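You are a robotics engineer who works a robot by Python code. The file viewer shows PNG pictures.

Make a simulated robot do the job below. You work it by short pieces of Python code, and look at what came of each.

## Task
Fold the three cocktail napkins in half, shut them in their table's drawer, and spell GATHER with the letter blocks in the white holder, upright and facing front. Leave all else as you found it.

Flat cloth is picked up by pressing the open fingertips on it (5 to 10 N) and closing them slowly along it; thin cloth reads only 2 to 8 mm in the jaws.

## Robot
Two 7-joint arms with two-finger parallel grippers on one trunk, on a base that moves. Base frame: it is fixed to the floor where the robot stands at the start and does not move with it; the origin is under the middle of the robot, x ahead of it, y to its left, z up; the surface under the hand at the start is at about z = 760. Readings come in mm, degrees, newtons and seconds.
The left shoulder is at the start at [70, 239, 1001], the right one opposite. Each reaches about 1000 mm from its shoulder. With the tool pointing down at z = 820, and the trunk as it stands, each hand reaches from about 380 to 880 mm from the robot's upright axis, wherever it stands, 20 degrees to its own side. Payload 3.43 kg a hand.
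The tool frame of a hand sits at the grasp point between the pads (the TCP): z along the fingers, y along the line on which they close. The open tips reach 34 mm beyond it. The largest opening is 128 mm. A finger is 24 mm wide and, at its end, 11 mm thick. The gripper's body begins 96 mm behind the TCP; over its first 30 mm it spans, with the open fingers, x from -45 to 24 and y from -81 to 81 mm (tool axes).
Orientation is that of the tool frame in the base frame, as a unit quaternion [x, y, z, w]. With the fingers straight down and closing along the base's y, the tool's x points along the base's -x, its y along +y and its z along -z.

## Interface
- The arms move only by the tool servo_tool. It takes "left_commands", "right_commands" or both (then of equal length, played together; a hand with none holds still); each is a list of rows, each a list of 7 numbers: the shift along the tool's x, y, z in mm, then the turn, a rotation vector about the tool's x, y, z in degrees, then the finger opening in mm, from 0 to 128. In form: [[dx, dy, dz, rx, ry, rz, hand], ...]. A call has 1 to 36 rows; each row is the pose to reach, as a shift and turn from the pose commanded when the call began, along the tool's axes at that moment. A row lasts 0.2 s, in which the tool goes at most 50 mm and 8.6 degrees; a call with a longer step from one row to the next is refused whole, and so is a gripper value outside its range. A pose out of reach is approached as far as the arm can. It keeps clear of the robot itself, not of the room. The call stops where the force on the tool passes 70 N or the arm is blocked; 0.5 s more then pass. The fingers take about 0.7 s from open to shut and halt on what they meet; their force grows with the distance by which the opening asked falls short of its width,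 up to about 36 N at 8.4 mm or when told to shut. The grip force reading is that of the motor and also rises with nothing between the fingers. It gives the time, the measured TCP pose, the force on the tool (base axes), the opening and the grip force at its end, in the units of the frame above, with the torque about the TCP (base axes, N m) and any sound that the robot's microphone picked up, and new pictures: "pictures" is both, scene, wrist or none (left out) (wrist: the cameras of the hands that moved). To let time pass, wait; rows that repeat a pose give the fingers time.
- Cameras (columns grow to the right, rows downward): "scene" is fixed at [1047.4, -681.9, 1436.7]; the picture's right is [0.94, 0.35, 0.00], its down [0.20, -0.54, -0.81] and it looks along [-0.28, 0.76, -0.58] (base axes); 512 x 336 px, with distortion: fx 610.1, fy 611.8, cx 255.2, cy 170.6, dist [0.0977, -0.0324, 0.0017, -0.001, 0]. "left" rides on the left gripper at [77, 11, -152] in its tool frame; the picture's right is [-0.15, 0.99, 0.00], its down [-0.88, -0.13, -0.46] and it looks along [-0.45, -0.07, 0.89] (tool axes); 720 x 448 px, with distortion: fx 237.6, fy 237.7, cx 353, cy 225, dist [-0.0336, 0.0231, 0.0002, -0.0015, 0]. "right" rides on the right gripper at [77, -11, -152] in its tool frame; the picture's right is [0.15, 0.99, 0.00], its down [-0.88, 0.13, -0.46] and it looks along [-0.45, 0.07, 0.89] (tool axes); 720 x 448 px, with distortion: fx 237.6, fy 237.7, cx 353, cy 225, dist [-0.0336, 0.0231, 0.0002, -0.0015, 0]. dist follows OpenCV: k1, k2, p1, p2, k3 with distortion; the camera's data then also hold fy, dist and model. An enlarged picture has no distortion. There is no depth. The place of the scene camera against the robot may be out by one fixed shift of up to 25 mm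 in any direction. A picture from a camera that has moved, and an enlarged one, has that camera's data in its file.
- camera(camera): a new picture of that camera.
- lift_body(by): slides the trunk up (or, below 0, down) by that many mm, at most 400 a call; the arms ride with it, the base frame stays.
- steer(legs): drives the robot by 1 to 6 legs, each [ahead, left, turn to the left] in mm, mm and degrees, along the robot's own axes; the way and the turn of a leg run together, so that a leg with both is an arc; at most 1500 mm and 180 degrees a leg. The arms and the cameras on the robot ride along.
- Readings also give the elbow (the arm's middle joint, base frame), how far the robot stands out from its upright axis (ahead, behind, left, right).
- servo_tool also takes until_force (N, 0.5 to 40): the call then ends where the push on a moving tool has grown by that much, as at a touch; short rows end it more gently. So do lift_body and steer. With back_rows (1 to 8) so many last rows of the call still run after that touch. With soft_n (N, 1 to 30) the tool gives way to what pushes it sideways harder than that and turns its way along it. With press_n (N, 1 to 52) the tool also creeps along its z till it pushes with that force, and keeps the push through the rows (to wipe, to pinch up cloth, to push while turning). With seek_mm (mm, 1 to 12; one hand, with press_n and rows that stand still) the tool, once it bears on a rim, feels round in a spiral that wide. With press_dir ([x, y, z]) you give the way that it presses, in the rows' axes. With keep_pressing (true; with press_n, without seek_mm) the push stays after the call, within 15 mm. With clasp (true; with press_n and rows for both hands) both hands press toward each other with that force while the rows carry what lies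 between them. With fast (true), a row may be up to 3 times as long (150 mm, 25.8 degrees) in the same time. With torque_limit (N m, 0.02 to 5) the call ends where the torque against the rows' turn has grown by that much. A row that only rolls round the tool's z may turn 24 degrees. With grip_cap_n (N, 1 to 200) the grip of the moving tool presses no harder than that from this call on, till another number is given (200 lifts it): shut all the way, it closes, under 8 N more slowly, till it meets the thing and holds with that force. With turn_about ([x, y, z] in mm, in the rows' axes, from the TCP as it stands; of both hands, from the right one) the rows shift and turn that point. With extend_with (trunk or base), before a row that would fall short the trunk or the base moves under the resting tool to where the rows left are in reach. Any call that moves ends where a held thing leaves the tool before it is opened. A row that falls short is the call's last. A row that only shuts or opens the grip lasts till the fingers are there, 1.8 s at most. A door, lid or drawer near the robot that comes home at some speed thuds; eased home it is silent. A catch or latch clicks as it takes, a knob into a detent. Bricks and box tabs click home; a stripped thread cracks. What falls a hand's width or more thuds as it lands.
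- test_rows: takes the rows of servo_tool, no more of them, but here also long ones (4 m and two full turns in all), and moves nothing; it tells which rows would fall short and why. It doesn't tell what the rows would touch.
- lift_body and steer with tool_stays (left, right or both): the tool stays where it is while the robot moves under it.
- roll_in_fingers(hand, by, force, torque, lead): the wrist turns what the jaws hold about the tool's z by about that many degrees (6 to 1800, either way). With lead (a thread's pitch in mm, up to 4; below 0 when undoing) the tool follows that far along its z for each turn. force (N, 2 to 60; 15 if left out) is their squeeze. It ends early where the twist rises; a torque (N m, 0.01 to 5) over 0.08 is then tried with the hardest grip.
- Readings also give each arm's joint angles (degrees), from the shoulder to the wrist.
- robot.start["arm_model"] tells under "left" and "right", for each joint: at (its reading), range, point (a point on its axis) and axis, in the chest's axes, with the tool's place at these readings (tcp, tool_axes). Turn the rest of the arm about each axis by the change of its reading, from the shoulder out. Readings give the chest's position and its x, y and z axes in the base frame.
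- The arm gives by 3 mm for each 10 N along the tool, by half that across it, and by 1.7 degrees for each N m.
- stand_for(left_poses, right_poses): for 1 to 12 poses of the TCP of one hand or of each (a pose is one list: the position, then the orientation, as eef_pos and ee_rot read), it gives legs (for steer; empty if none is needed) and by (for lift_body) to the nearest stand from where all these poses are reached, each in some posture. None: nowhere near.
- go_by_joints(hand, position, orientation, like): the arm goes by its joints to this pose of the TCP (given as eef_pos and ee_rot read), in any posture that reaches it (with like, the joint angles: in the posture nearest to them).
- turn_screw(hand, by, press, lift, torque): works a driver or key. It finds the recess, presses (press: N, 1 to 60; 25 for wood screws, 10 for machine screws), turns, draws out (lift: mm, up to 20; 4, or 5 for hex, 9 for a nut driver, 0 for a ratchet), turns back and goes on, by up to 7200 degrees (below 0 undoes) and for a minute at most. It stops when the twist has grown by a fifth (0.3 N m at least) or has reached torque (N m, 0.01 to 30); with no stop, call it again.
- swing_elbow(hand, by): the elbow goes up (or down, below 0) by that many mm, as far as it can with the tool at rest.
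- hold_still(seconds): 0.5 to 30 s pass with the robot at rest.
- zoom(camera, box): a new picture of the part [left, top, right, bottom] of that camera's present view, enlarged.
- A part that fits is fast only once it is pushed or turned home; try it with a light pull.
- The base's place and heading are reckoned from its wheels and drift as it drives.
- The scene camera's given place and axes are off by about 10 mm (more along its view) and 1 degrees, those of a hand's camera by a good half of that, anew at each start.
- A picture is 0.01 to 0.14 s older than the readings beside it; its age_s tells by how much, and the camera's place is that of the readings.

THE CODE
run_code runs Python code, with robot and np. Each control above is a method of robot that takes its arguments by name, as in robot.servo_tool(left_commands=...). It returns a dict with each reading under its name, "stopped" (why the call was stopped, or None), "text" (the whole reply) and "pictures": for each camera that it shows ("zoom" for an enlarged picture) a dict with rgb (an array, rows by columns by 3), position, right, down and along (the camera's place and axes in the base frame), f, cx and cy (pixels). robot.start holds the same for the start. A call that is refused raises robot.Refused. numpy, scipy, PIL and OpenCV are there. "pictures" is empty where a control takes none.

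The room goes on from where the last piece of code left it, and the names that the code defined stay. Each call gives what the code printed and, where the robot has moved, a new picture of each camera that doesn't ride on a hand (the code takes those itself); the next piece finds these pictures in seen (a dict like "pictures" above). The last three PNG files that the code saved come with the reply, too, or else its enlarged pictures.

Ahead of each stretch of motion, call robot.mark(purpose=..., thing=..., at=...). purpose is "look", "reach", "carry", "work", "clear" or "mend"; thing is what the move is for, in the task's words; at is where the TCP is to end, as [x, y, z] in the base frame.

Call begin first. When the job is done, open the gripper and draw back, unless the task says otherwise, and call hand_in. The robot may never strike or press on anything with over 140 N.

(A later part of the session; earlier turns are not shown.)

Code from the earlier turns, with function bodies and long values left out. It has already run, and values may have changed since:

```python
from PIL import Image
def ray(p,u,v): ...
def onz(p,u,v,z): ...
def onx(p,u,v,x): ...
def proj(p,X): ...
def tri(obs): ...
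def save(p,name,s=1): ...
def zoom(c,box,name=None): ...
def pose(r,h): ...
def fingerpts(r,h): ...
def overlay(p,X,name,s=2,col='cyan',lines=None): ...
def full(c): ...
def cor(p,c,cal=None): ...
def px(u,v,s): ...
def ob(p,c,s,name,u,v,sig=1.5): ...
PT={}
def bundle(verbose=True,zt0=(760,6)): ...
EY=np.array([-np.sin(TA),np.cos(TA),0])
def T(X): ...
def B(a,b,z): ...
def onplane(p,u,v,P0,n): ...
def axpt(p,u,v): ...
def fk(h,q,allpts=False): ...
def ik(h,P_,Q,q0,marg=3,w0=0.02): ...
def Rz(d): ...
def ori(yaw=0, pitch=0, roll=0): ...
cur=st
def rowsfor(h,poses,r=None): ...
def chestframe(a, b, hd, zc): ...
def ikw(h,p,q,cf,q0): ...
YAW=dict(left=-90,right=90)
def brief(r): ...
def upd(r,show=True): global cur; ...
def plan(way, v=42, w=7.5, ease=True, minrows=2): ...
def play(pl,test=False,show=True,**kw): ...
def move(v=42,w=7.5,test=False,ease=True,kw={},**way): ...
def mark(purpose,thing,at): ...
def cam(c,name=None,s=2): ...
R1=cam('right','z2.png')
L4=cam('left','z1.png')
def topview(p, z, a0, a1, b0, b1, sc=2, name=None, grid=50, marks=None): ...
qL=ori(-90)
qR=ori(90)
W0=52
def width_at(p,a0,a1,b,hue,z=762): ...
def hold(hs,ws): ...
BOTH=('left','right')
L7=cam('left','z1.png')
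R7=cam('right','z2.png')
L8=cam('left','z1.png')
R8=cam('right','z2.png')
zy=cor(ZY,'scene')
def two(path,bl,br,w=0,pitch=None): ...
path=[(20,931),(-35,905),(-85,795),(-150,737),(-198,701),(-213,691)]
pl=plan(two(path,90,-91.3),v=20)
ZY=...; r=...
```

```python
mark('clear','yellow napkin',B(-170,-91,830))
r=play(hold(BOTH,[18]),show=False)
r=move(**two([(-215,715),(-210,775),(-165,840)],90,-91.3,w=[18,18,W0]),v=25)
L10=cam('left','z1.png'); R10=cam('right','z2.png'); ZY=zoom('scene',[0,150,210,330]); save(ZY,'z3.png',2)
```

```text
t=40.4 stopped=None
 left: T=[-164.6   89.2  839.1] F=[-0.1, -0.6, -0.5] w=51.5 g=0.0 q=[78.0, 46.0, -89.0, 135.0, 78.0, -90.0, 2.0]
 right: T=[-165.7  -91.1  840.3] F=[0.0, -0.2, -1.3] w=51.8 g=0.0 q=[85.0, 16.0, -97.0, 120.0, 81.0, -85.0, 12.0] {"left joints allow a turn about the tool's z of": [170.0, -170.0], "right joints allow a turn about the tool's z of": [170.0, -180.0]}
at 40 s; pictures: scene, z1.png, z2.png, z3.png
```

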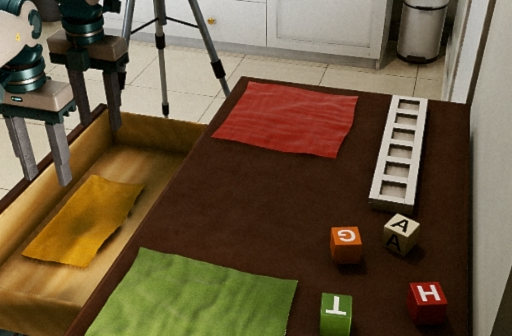

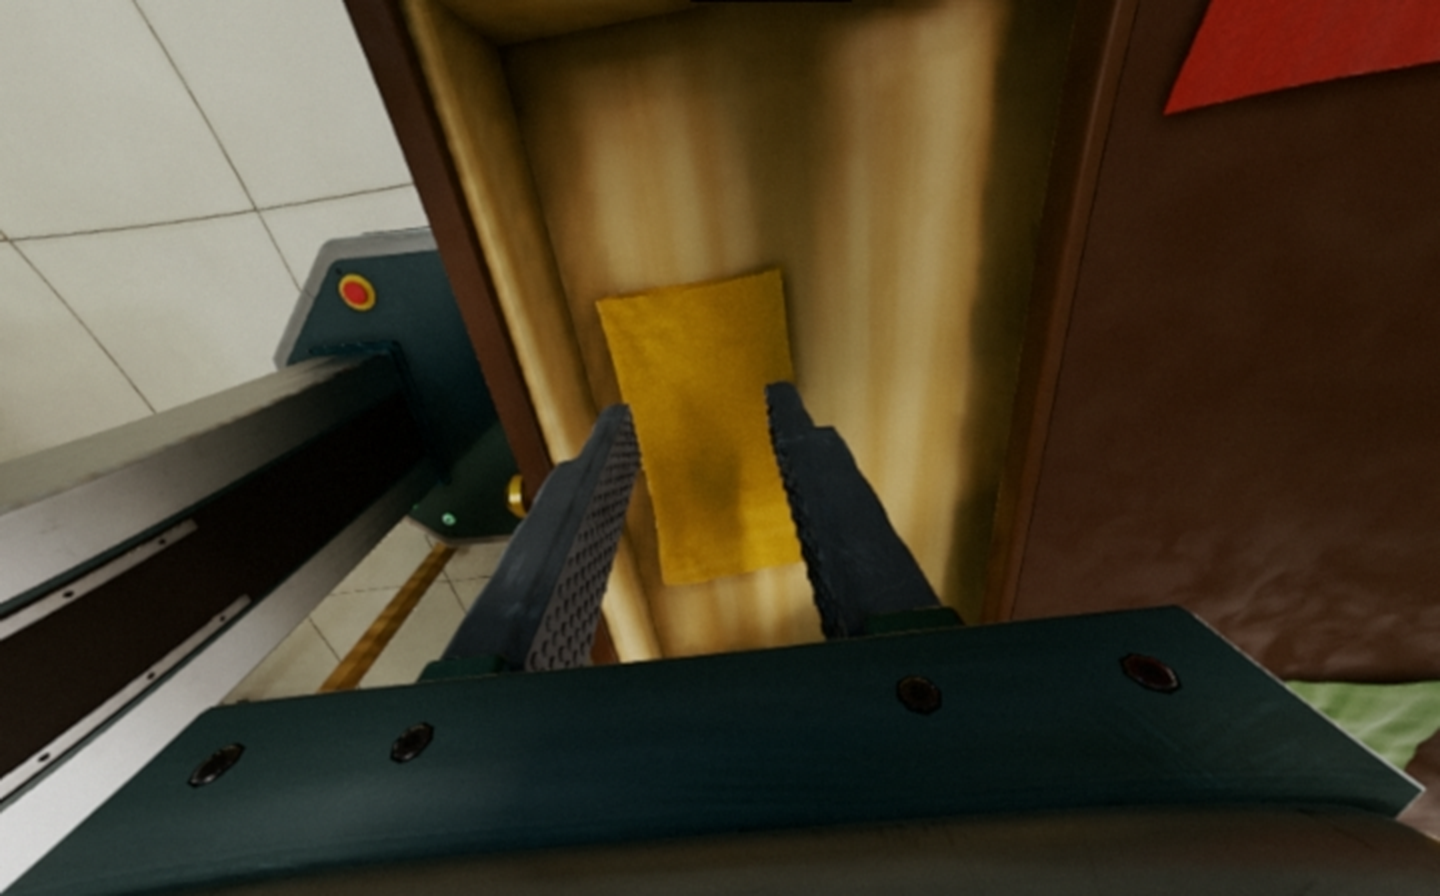

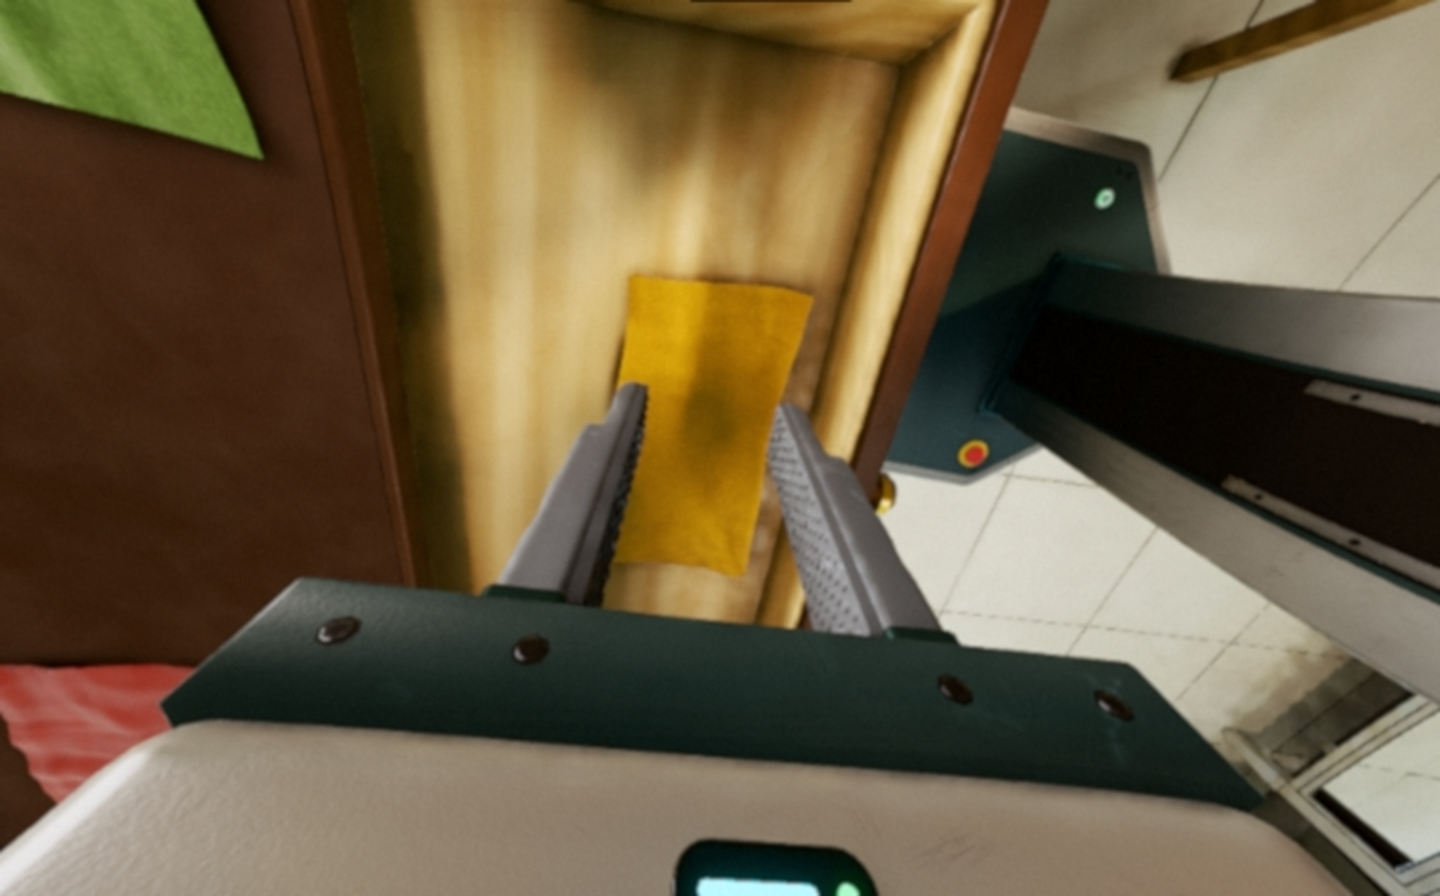

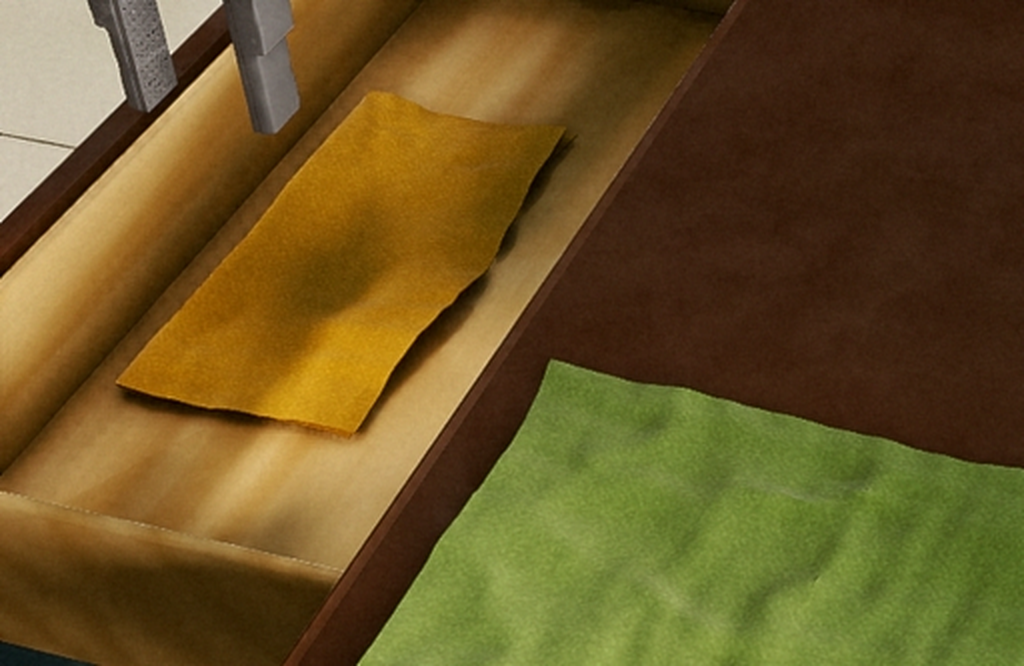

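```python
l=cor(L10,'left'); r_=cor(R10,'right'); zy=cor(ZY,'scene')
for a,b,c in [((597,301),(745,575),(372,92)),((665,585),(812,295),(117,383))]:
    X,e=tri([(l,*px(*a,2)),(r_,*px(*b,2)),(zy,*px(*c,2))]); print('crease end',T(X),e)
print('free',T(tri([(l,*px(780,269,2)),(zy,*px(572,132,2))])[0]),T(tri([(r_,*px(630,277,2)),(zy,*px(358,432,2))])[0]))
print('drawer floor corner',T(tri([(l,*px(500,47,2)),(r_,*px(757,620,2))])[0]),T(onz(l,*px(500,47,2),645)),T(onz(r_,*px(900,67,2),645)))
X,e=tri([(l,*px(357,292,2)),(r_,*px(973,454,2))]); print('estop',X,e)
print('base outline L',[onz(l,*px(u,v,2),X[2]-40) for u,v in[(274,360),(325,240),(430,228)]],'R',[onz(r_,*px(u,v,2),X[2]-40) for u,v in[(1012,105),(1148,143),(1171,272),(965,484)]])
print('column',tri([(l,*px(398,343,2)),(r_,*px(980,410,2))]))
print('bed leg',T(onz(r_,*px(1178,75,2),0)))
topview(cor(R1,'right'),762,0,310,-450,-130,3,'z1.png')
print([(b,width_at(cor(L4,'left'),12,300,b,43)) for b in (-180,-197,-230)])
for a,b,hd in[(-602.6,-71.7,-12.5),(-585,-110,-9),(-590,-90,-11)]:
    cf=chestframe(a,b,hd,1150); print(a,b,hd)
    for h,pb,lb in(('left',-197,-35),('right',-380,-218)):
        q=np.array(cur[h+'_joint angles'])
        for pa,pb_,pz in [(152,pb,795),(152,pb,935),(-20,lb,800),(-135,lb,695)]:
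            q,e=ikw(h,B(pa,pb_,pz),ori(YAW[h]),cf,q); print('  ',h,q.round(),round(e,1))
```

```text
crease end [-231.7  120.7  653.5] [0.4, 1.1, 1.4]
crease end [-232.8 -128.1  652.8] [0.6, 0.4, 0.6]
free [-109.1  122.7  648.9] [-108.  -120.5  646. ]
drawer floor corner [-287.9  290.8  538.7] [-253.1  259.5  645. ] [-254.5 -260.   645. ]
estop [-82.7 201.6 262.4] [1.2, 1.2]
base outline L [array([-290.3,  107. ,  222.4]), array([-125.7,  273.1,  222.4]), array([ 33.1, 275.1, 222.4])] R [array([  74. , -281.6,  222.4]), array([-130.8, -279.2,  222.4]), array([-272.5, -139.1,  222.4]), array([-128.3,  279.5,  222.4])]
column (array([-55.1, 123. , 260.8]), [3.4, 3.4])
bed leg [-914.8 -484.9    0. ]
[(-180, array([ 30.7, 239.7, 135.2])), (-197, array([ 36.3, 242.3, 139.3])), (-230, array([172. , 176.3, 174.2]))]
-602.6 -71.7 -12.5
   left [ 79.   4. -87.  46.  81. -84. -36.] 0.0
   left [ 89.   6. -84.  50.  85. -94. -34.] 0.0
   left [ 75.  37. -87. 108.  77. -88.  -7.] 0.0
   left [ 62.  36. -93. 119.  61. -84.   8.] 0.0
   right [ 81.   8. -92.  35.  88. -81. -75.] 0.1
   right [ 91.  10. -90.  41.  91. -91. -72.] 0.0
   right [ 80.  17. -93.  91.  80. -84. -28.] 0.0
   right [ 69.  22. -99. 107.  66. -80. -14.] 0.0
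-585 -110 -9
   left [ 79.   6. -88.  53.  80. -84. -34.] 0.0
   left [ 89.   8. -84.  57.  86. -95. -31.] 0.0
   left [ 75.  37. -88. 110.  76. -87.  -8.] 0.0
   left [ 62.  38. -94. 122.  60. -84.   6.] 0.0
   right [ 81.  16. -93.  53.  87. -81. -62.] 0.0
   right [ 92.  18. -91.  57.  92. -91. -60.] 0.0
   right [ 80.  18. -94.  96.  80. -84. -20.] 0.0
   right [  69.   22. -101.  111.   65.  -81.   -6.] 0.0
-590 -90 -11
   left [ 79.   6. -87.  51.  81. -84. -33.] 0.0
   left [ 89.   7. -84.  55.  86. -94. -31.] 0.0
   left [ 75.  37. -88. 110.  76. -88.  -6.] 0.0
   left [ 62.  37. -94. 121.  60. -84.   8.] 0.0
   right [ 81.  13. -93.  46.  87. -81. -67.] 0.0
   right [ 92.  15. -90.  51.  91. -91. -65.] 0.0
   right [ 80.  17. -94.  94.  80. -84. -23.] 0.0
   right [  69.   22. -100.  110.   65.  -81.   -9.] 0.0
at 40 s; pictures: z1.png
```

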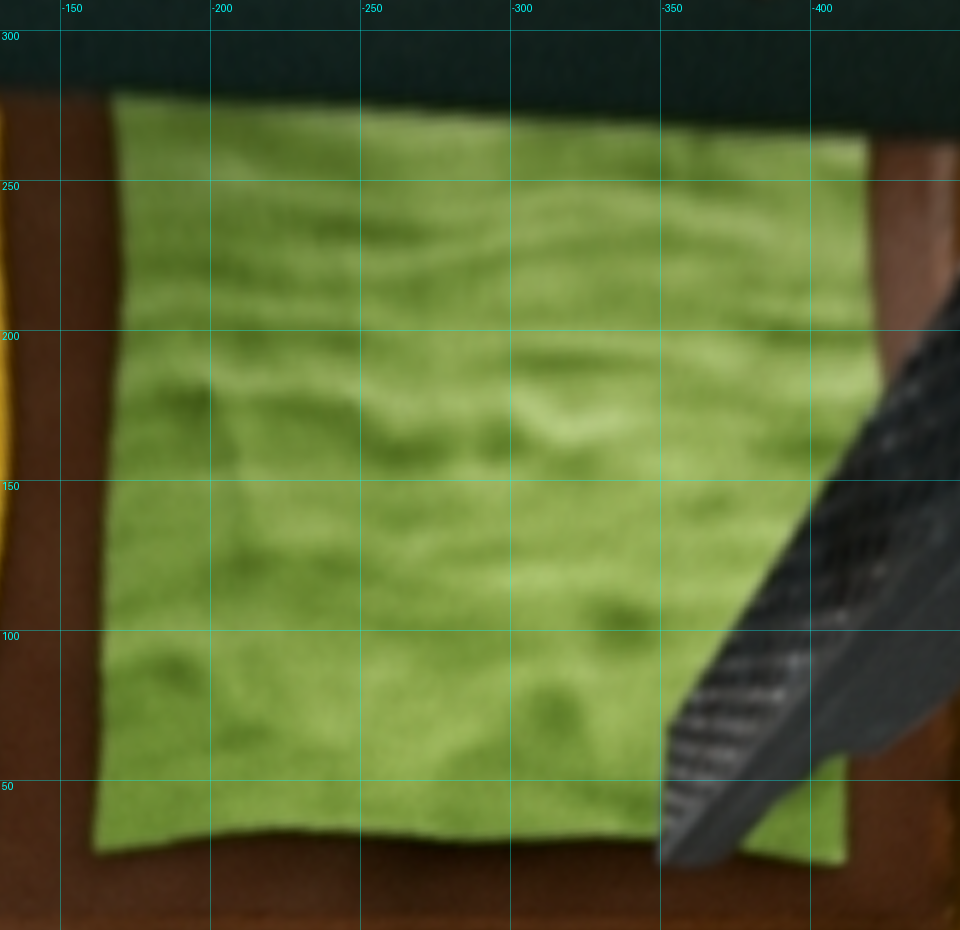

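```python
PL=(155,-201); PR=(150,-383)
mark('reach','green napkin',B(*PR,818))
r=upd(robot.steer(legs=[[14,-12,-8]])); print(r['robot x, y, heading'])
way=dict(left=[(B(60,-160,850),qL,W0),(B(*PL,818),qL,W0)],right=[(B(55,-342,850),qR,W0),(B(*PR,818),qR,W0)])
pl=plan(way); r=play(pl,test=True)
if 'short' not in r['text']:
    r=play(pl); print(cur['right_elbow'],cur['left_elbow'])
    L11=cam('left','z1.png'); R11=cam('right','z2.png')
```

```text
t=42.0 stopped=None
 left: T=[-134.3   13.4  838.9] F=[0.2, -1.1, 0.2] w=51.5 g=0.1 q=[78.0, 45.0, -89.0, 134.0, 78.0, -90.0, 2.0]
 right: T=[-160.5 -165.1  840.5] F=[-0.5, -0.2, -0.8] w=51.8 g=0.1 q=[85.0, 16.0, -97.0, 120.0, 81.0, -85.0, 12.0] 
[11.8, -13.4, -7.9]
11 rows: every row is in reach
t=45.5 stopped=None
 left: T=[ 155.1 -201.   817.6] F=[0.0, -0.9, -0.3] w=51.5 g=0.1 q=[81.0, 6.0, -87.0, 53.0, 81.0, -86.0, -32.0]
 right: T=[ 150.5 -382.7  817.5] F=[0.2, -0.6, -0.3] w=51.8 g=0.0 q=[84.0, 14.0, -94.0, 50.0, 89.0, -82.0, -65.0] {"left joints allow a turn about the tool's z of": [140.0, -210.0], "right joints allow a turn about the tool's z of": [240.0, -100.0]}
[455.0, -392.0, 1105.0] [538.0, 172.0, 1084.0]
at 46 s; pictures: scene, z1.png, z2.png
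```

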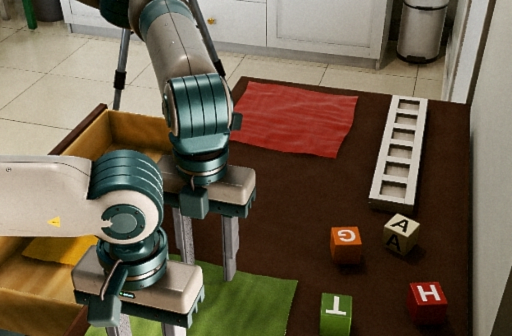

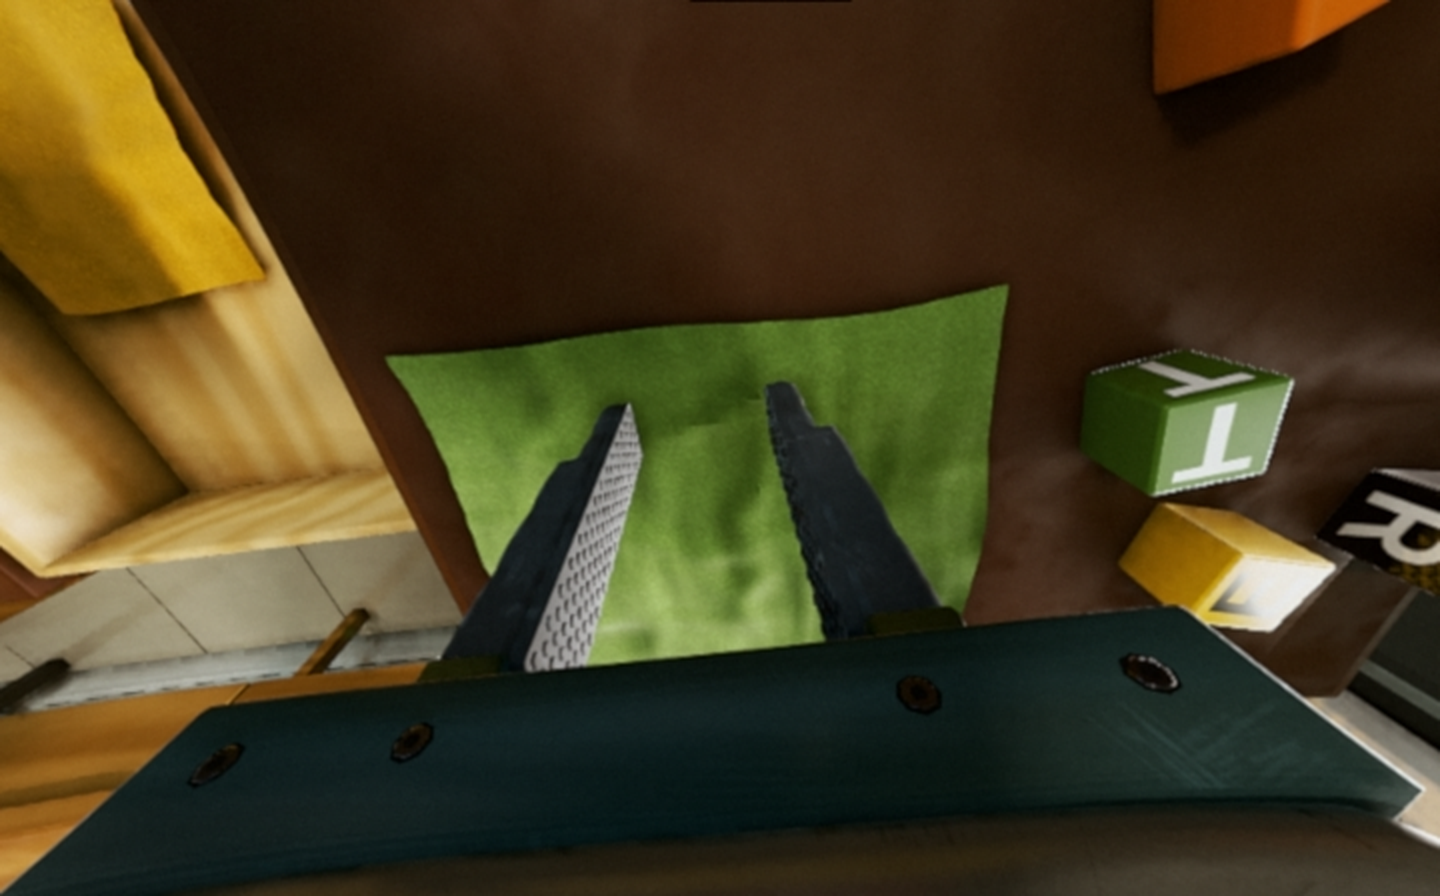

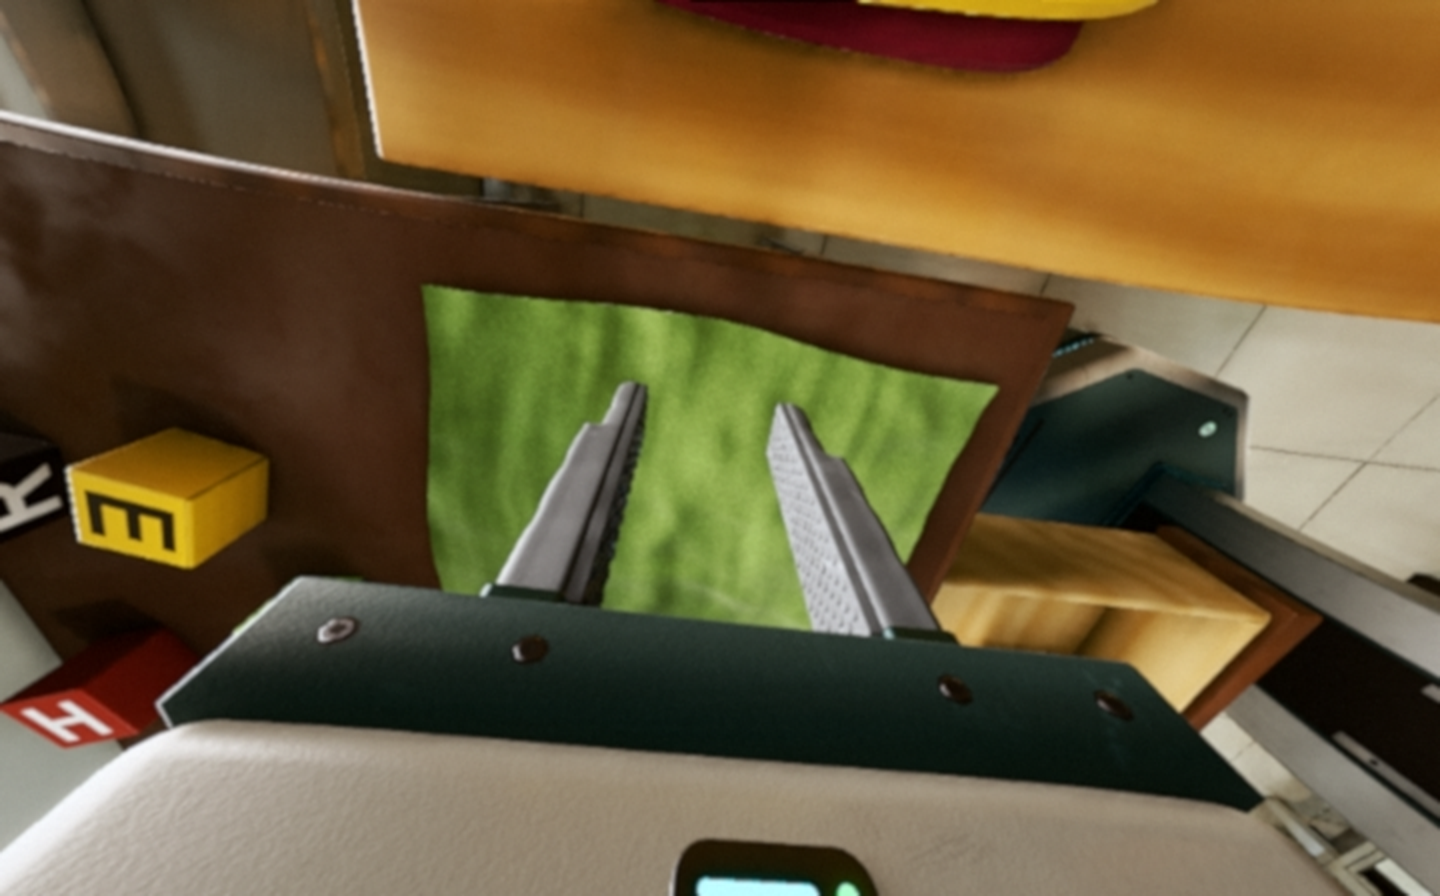

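```python
l=cor(L11,'left'); r_=cor(R11,'right')
gl=[T(onz(l,*px(u,v,2),762.5)) for u,v in[(385,356),(1008,284)]]; gr=[T(onz(r_,*px(u,v,2),762.5)) for u,v in[(999,387),(423,285)]]
print(gl,gr,'tab_nr',T(onz(r_,*px(1075,305,2),759)),T(PT['tab_nr']))
ZE1=zoom('left',[520,160,720,330],'z1.png'); ZE2=zoom('right',[0,190,180,390],'z2.png')
def pinch(PL,PR,thing):
    mark('reach',thing,B(*PR,795))
    r=move(left=[(B(*PL,799),qL,W0)],right=[(B(*PR,799),qR,W0)],v=10,kw=dict(show=False))
    r=play(hold(BOTH,[W0]*5),press_n=7)
    if min(r['left_ft_force'][2],r['right_ft_force'][2])<4.5: print('not pressed yet'); return None
    mark('work',thing,cur['right_eef_pos'])
    r=play(hold(BOTH,[47,42,37,32,27,22,17,12,6,0,0,0]),press_n=7)
    return r
PL=((gl[0][0]+gl[1][0])/2+2.5,-201); PR=((gr[0][0]+gr[1][0])/2+1.5,-383); print(PL,PR)
assert abs(PL[0]-155)<4 and abs(PR[0]-150)<4
r=pinch(PL,PR,'green napkin')
if r and r['left_width']>1 and r['right_width']>1:
    pL=T(cur['left_eef_pos']);pR=T(cur['right_eef_pos'])
    mark('work','green napkin',B(*PR,932))
    r=move(left=[(B(pL[0],pL[1]-.5,934),qL,0)],right=[(B(pR[0],pR[1]+.5,934),qR,0)],v=17)
    L12=cam('left'); R12=cam('right')
    Image.fromarray(np.vstack([L12['rgb'],R12['rgb']])).resize((1080,1344)).save('z3.png')
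```

```text
[array([  26.6, -161.2,  762.5]), array([ 280.4, -169.3,  762.5])] [array([  21.2, -409.5,  762.5]), array([ 273.4, -416.7,  762.5])] tab_nr [   1.5 -448.5  759. ] [  -1.  -445.4  758.9]
(np.float64(155.96373729821167), -201) (np.float64(148.79358087482967), -383)
t=47.9 stopped=None
 left: T=[ 156.  -200.9  795.6] F=[1.1, -1.5, 8.3] w=51.5 g=0.1 q=[79.0, 6.0, -87.0, 51.0, 80.0, -85.0, -33.0]
 right: T=[ 149.3 -382.7  795.1] F=[0.5, -1.5, 8.6] w=51.8 g=0.0 q=[82.0, 14.0, -94.0, 49.0, 88.0, -80.0, -66.0] {'left_mean force': [0.76, -1.3, 3.87], 'right_mean force': [0.2, -0.81, 3.9], "left joints allow a turn about the tool's z of": [130.0, -210.0], "right joints allow a turn about the tool's z of": [240.0, -100.0]}
t=57.3 stopped=None
 left: T=[ 155.9 -201.3  795.6] F=[1.3, -2.3, 6.3] w=6.9 g=3.6 q=[79.0, 6.0, -87.0, 51.0, 80.0, -85.0, -33.0]
 right: T=[ 148.9 -382.5  795.2] F=[-1.3, 0.4, 6.8] w=2.0 g=31.9 q=[82.0, 14.0, -93.0, 49.0, 88.0, -80.0, -66.0] {'left_mean force': [1.07, -2.58, 7.08], 'right_mean force': [-1.54, 0.58, 6.99], "left joints allow a turn about the tool's z of": [130.0, -210.0], "right joints allow a turn about the tool's z of": [240.0, -100.0]}
t=59.9 stopped=None
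 left: T=[ 155.4 -201.7  931.1] F=[0.3, -2.4, 0.2] w=2.0 g=30.1 q=[89.0, 7.0, -83.0, 55.0, 85.0, -95.0, -31.0]
 right: T=[ 148.3 -382.   931.1] F=[0.0, 1.4, -0.5] w=2.0 g=31.7 q=[92.0, 16.0, -91.0, 54.0, 92.0, -91.0, -63.0] {"left joints allow a turn about the tool's z of": [140.0, -200.0], "right joints allow a turn about the tool's z of": [230.0, -100.0]}
at 61 s; pictures: scene, z1.png, z2.png, z3.png
```

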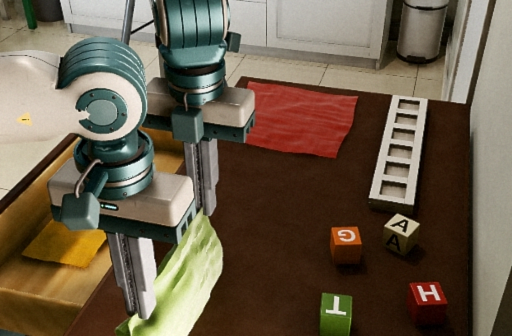

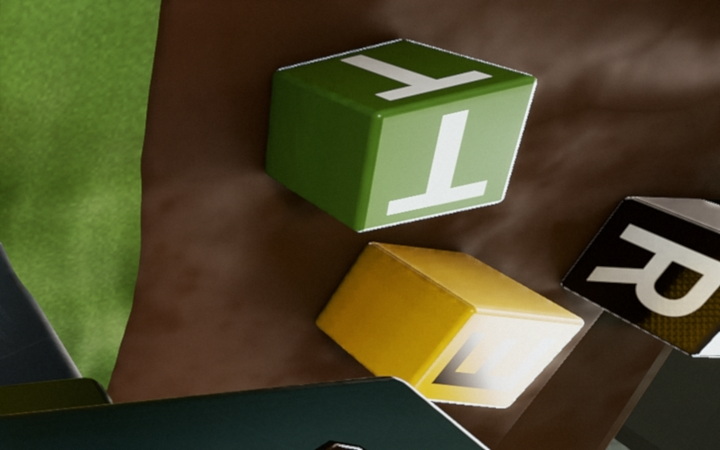

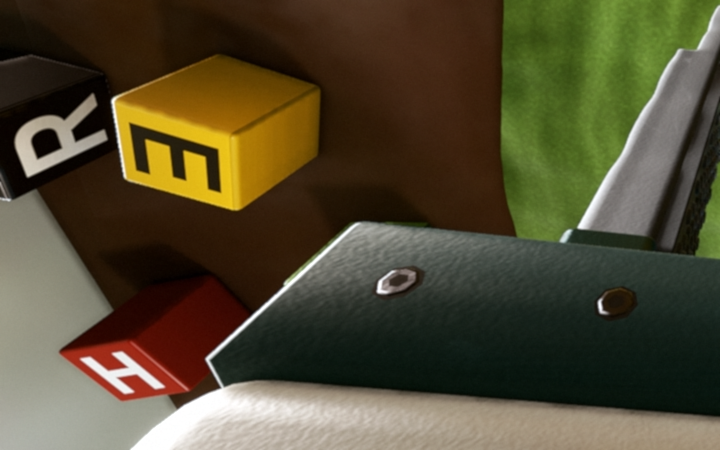

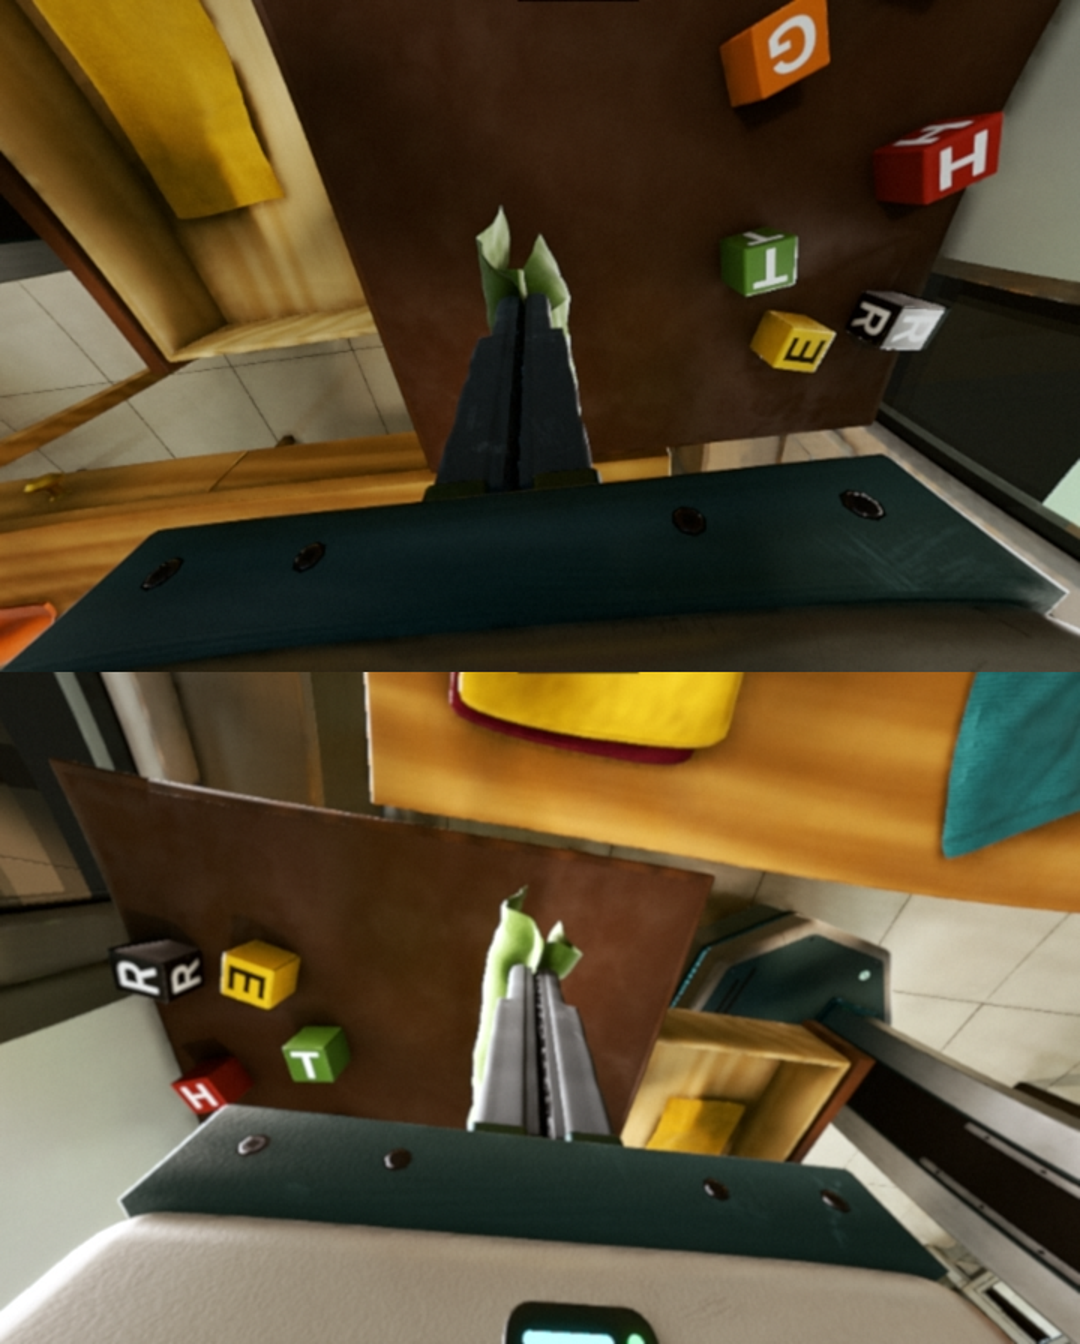

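```python
ZG1=zoom('left',[280,115,420,245],'z1.png'); ZG2=zoom('right',[290,120,430,250],'z2.png')
ZG3=zoom('scene',[90,195,260,336]); save(ZG3,'z3.png',2)
ZB1=zoom('left',[460,130,660,270]); ZB2=zoom('right',[50,160,260,310]); ZB3=zoom('left',[460,0,700,150])
```

```text
at 61 s; pictures: z1.png, z2.png, z3.png
```

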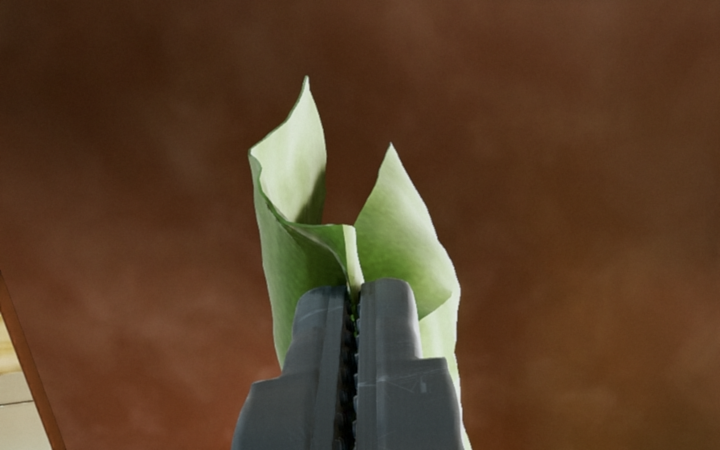

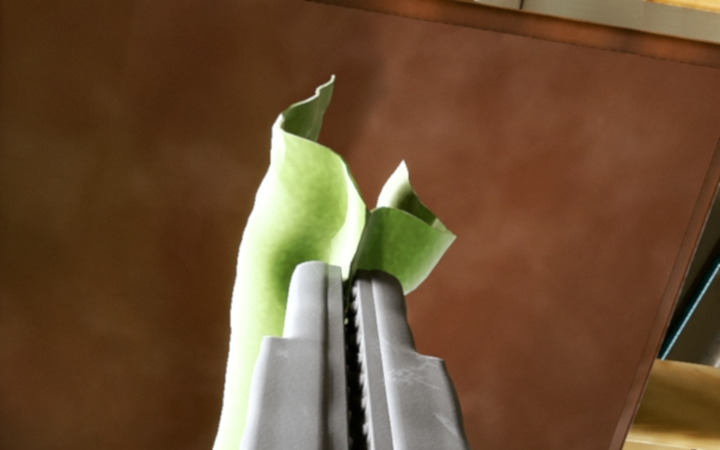

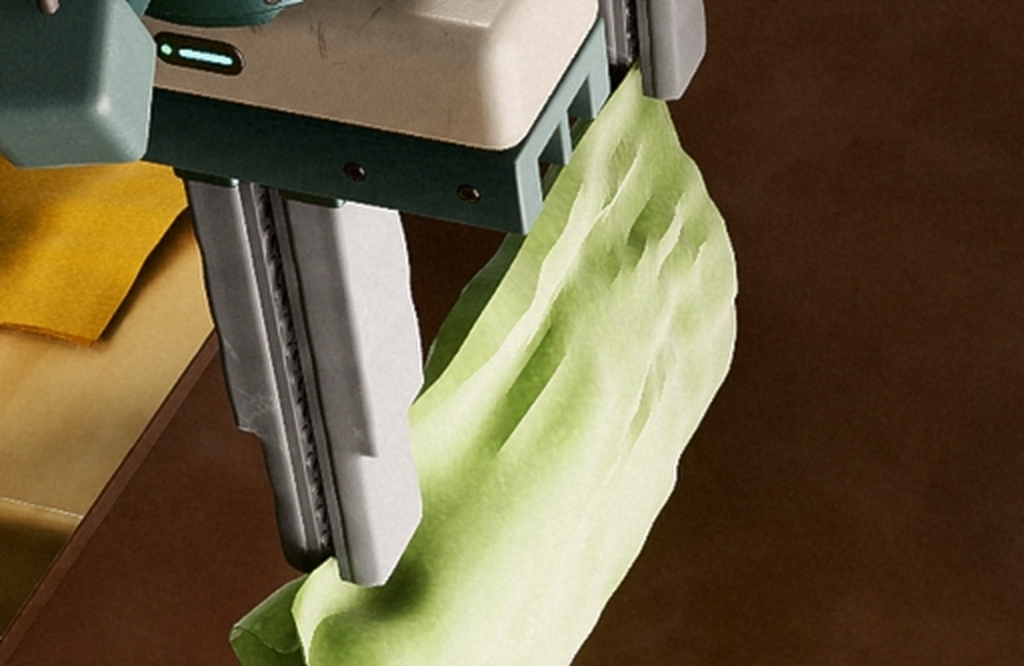

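```python
g1=cor(ZG1,'left'); g2=cor(ZG2,'right')
for z in(775,785,795,805):
    print(z,'L near',T(onz(g1,307,76,z)),'L far',T(onz(g1,391,143,z)),'R near',T(onz(g2,404,160,z)),'R far',T(onz(g2,333,75,z)))
print('crease ends',T(onz(g1,348,226,900)),T(onz(g2,365,212,900)))
print('yellow for comparison',[T(onz(cor(L8,'left'),*px(u,v,2),787)) for u,v in[(694,288),(712,298)]],[T(onz(cor(R8,'right'),*px(u,v,2),787)) for u,v in[(730,302),(705,310)]])
ZG4=zoom('left',[310,150,380,215],'z1.png'); ZG5=zoom('right',[325,150,395,215],'z2.png')
```

```text
775 L near [ 141.5 -157.2  775. ] L far [ 166.7 -183.4  775. ] R near [ 126.  -394.3  775. ] R far [ 156.4 -419.9  775. ]
785 L near [ 142.4 -156.2  785. ] L far [ 166.8 -181.5  785. ] R near [ 127.3 -396.4  785. ] R far [ 156.6 -421.2  785. ]
795 L near [ 143.3 -155.2  795. ] L far [ 166.8 -179.7  795. ] R near [ 128.5 -398.6  795. ] R far [ 156.8 -422.5  795. ]
805 L near [ 144.2 -154.3  805. ] L far [ 166.9 -177.8  805. ] R near [ 129.7 -400.7  805. ] R far [ 157.1 -423.8  805. ]
crease ends [ 155.9 -175.8  900. ] [ 147.9 -408.5  900. ]
yellow for comparison [array([153.7, 125. , 787. ]), array([163.1, 118.1, 787. ])] [array([ 141.5, -123.1,  787. ]), array([ 155.5, -116.3,  787. ])]
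at 61 s; pictures: z1.png, z2.png
```

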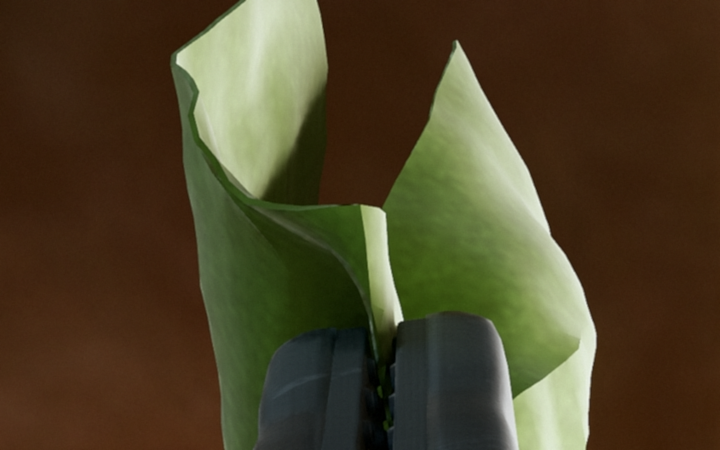

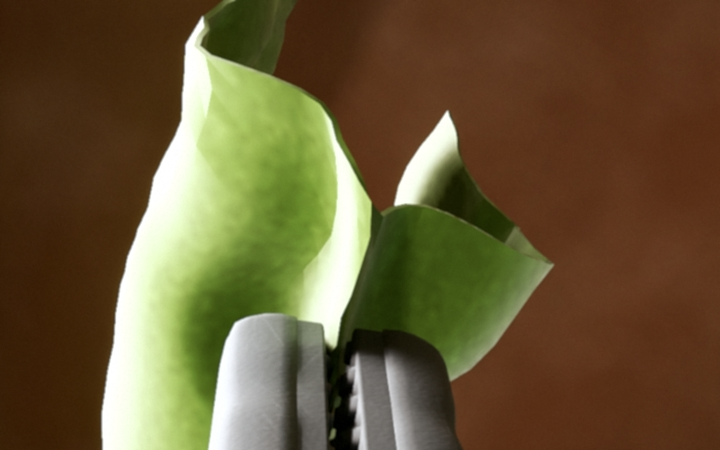

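```python
bl,br=-30,-210.3
way=dict(left=[(B(40,-95,932),qL,0)],right=[(B(38,-275.3,932),qR,0)])
w2=two([(-24,895),(-27,797),(-85,742),(-127,707),(-141,697)],bl,br)
for h in BOTH: way[h]+=w2[h]
mark('carry','green napkin',B(-141,br,697))
pl=plan(way,v=20); r=play(pl,test=True)
if 'short' not in r['text']:
    r=play(pl)
    L13=cam('left','z1.png'); R13=cam('right','z2.png'); ZY=zoom('scene',[0,170,190,336]); save(ZY,'z3.png',2)
```

```text
27 rows: every row is in reach
t=67.1 stopped=None
 left: T=[-140.2  -29.1  695.3] F=[0.9, -2.6, 0.2] w=2.0 g=30.3 q=[62.0, 38.0, -94.0, 123.0, 59.0, -85.0, 9.0]
 right: T=[-141.2 -209.7  696.5] F=[0.2, 1.2, 0.3] w=2.0 g=31.4 q=[72.0, 21.0, -104.0, 111.0, 66.0, -78.0, -6.0] {"left joints allow a turn about the tool's z of": [200.0, -180.0], "right joints allow a turn about the tool's z of": [200.0, -180.0]}
at 67 s; pictures: scene, z1.png, z2.png, z3.png
```

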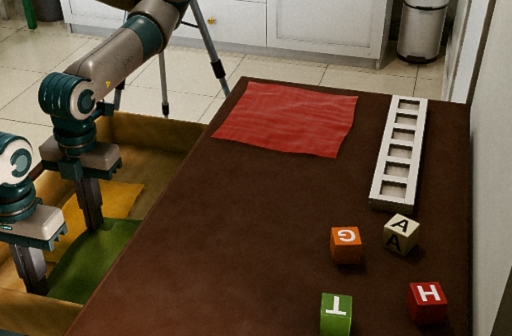

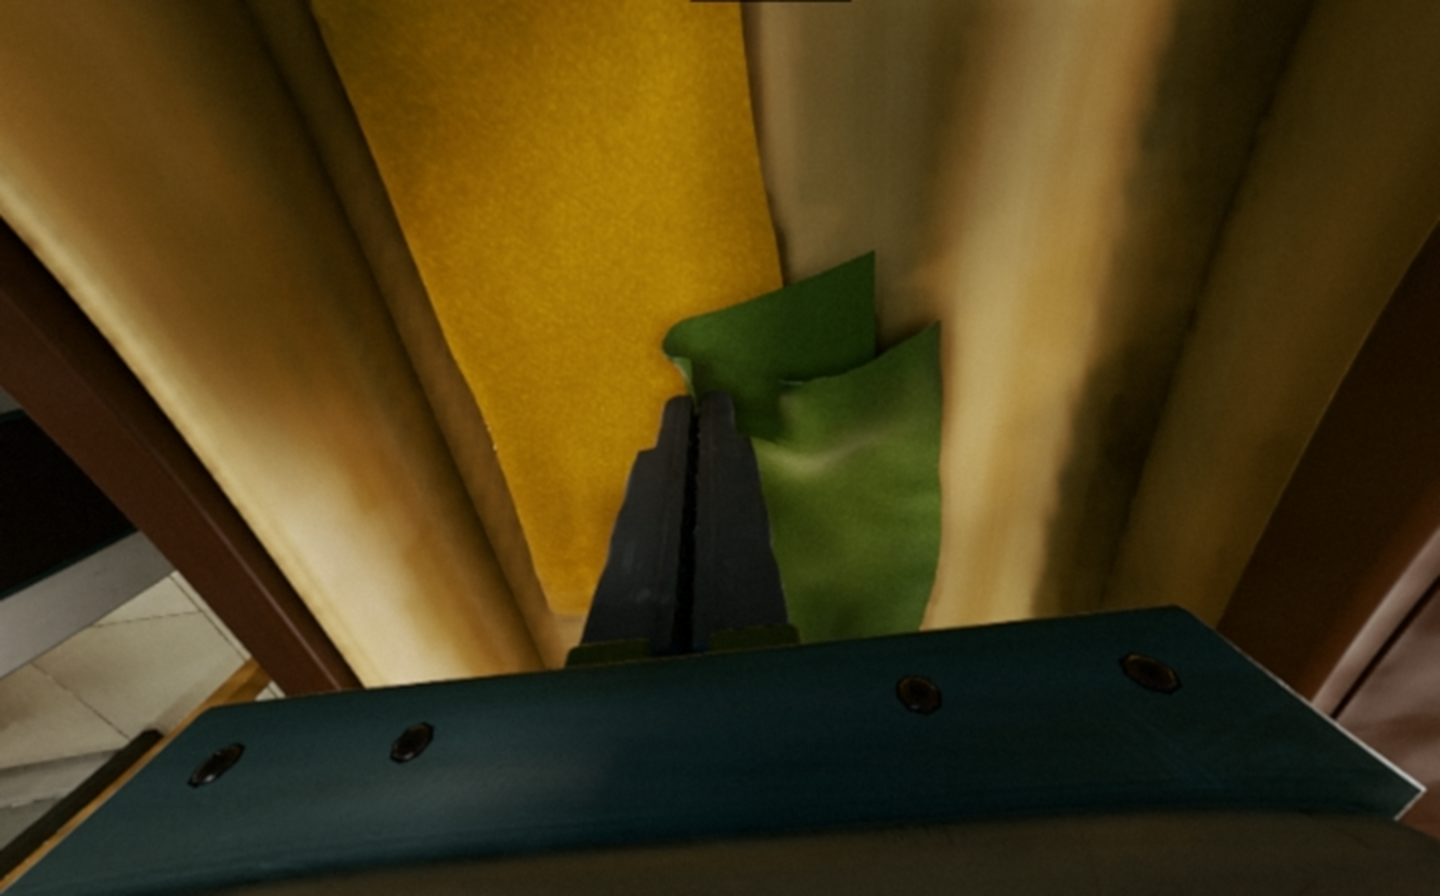

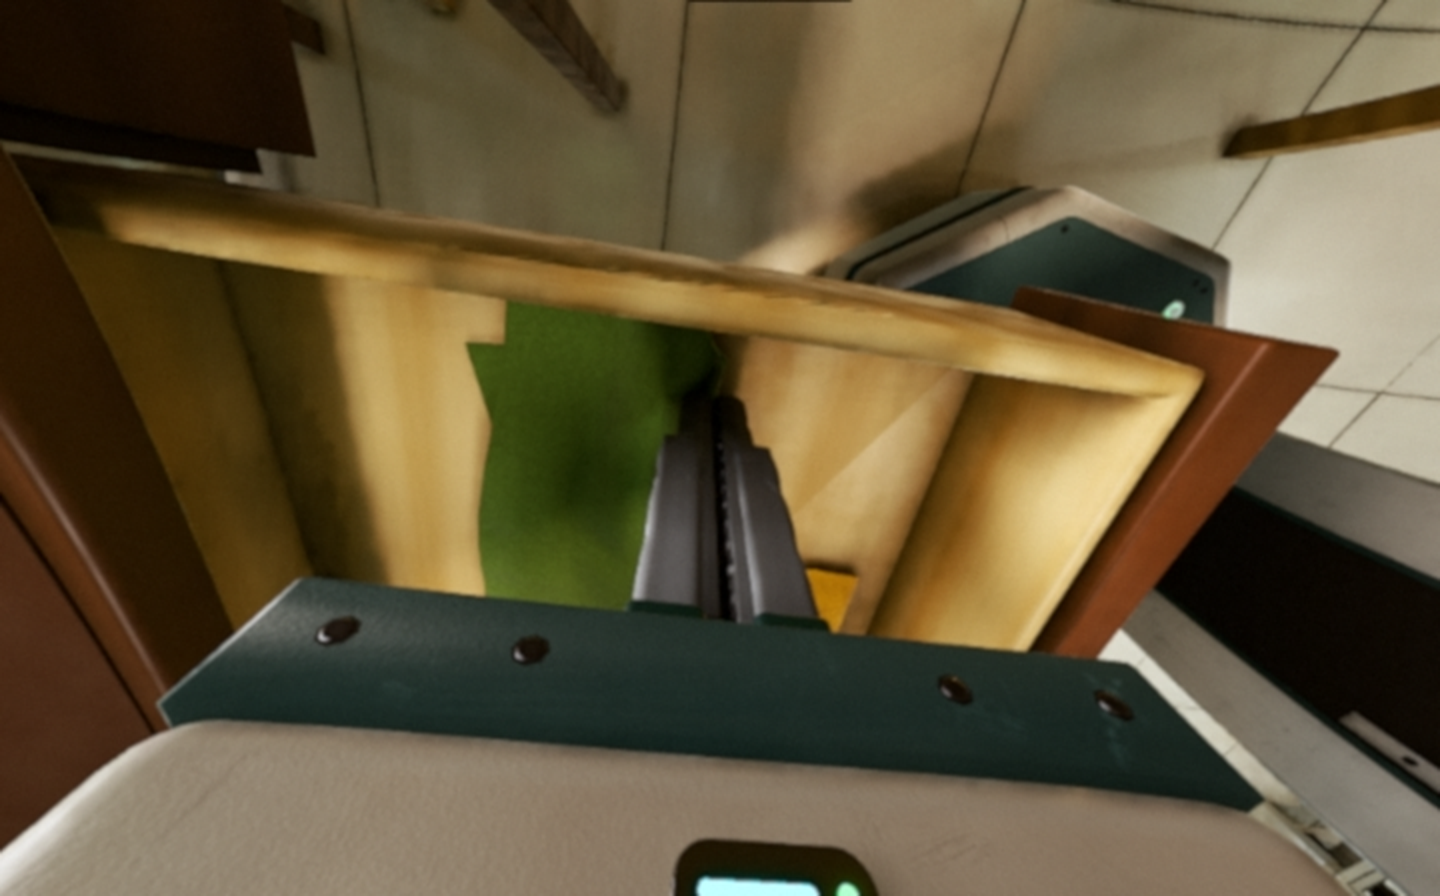

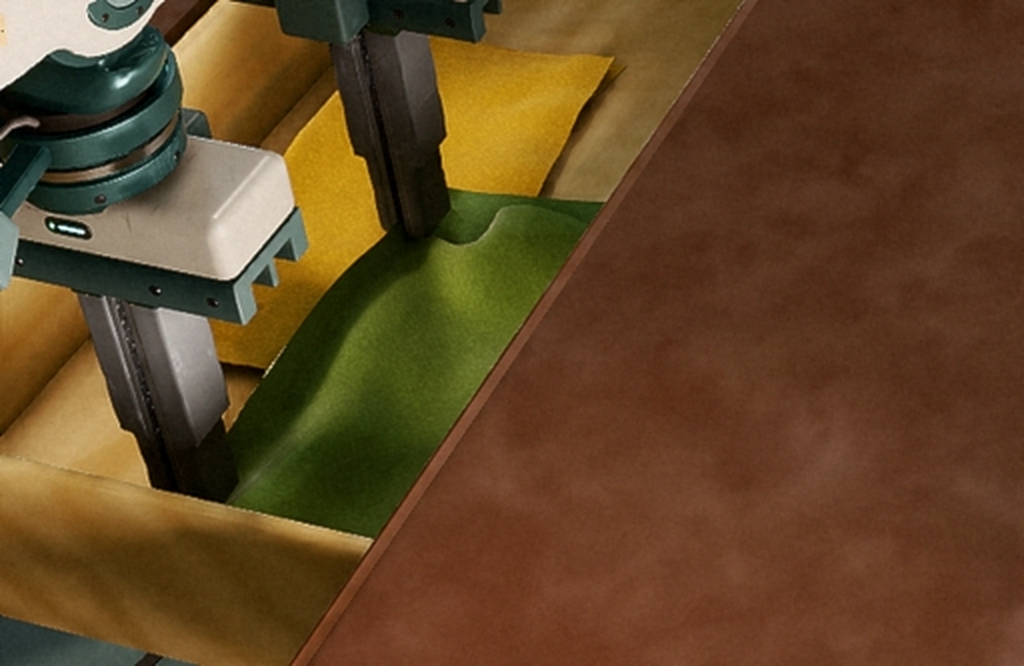

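```python
mark('clear','green napkin',B(-120,br,800))
r=play(hold(BOTH,[20]),show=False)
r=move(**two([(-146,715),(-146,760),(-120,805)],bl,br,w=[20,20,36]),v=22)
L14=cam('left','z1.png'); R14=cam('right','z2.png')
topview(cor(L14,'left'),651,-200,30,-280,70,3,'z3.png',grid=20);
```

```text
t=70.4 stopped=None
 left: T=[-120.3  -29.8  804. ] F=[0.3, -1.0, 0.1] w=36.3 g=0.1 q=[72.0, 39.0, -88.0, 128.0, 73.0, -91.0, 10.0]
 right: T=[-120.2 -209.3  804.2] F=[-0.4, -0.1, -0.6] w=36.0 g=0.1 q=[82.0, 21.0, -98.0, 115.0, 78.0, -83.0, -7.0] {"left joints allow a turn about the tool's z of": [180.0, -170.0], "right joints allow a turn about the tool's z of": [190.0, -160.0]}
at 70 s; pictures: scene, z1.png, z2.png, z3.png
```

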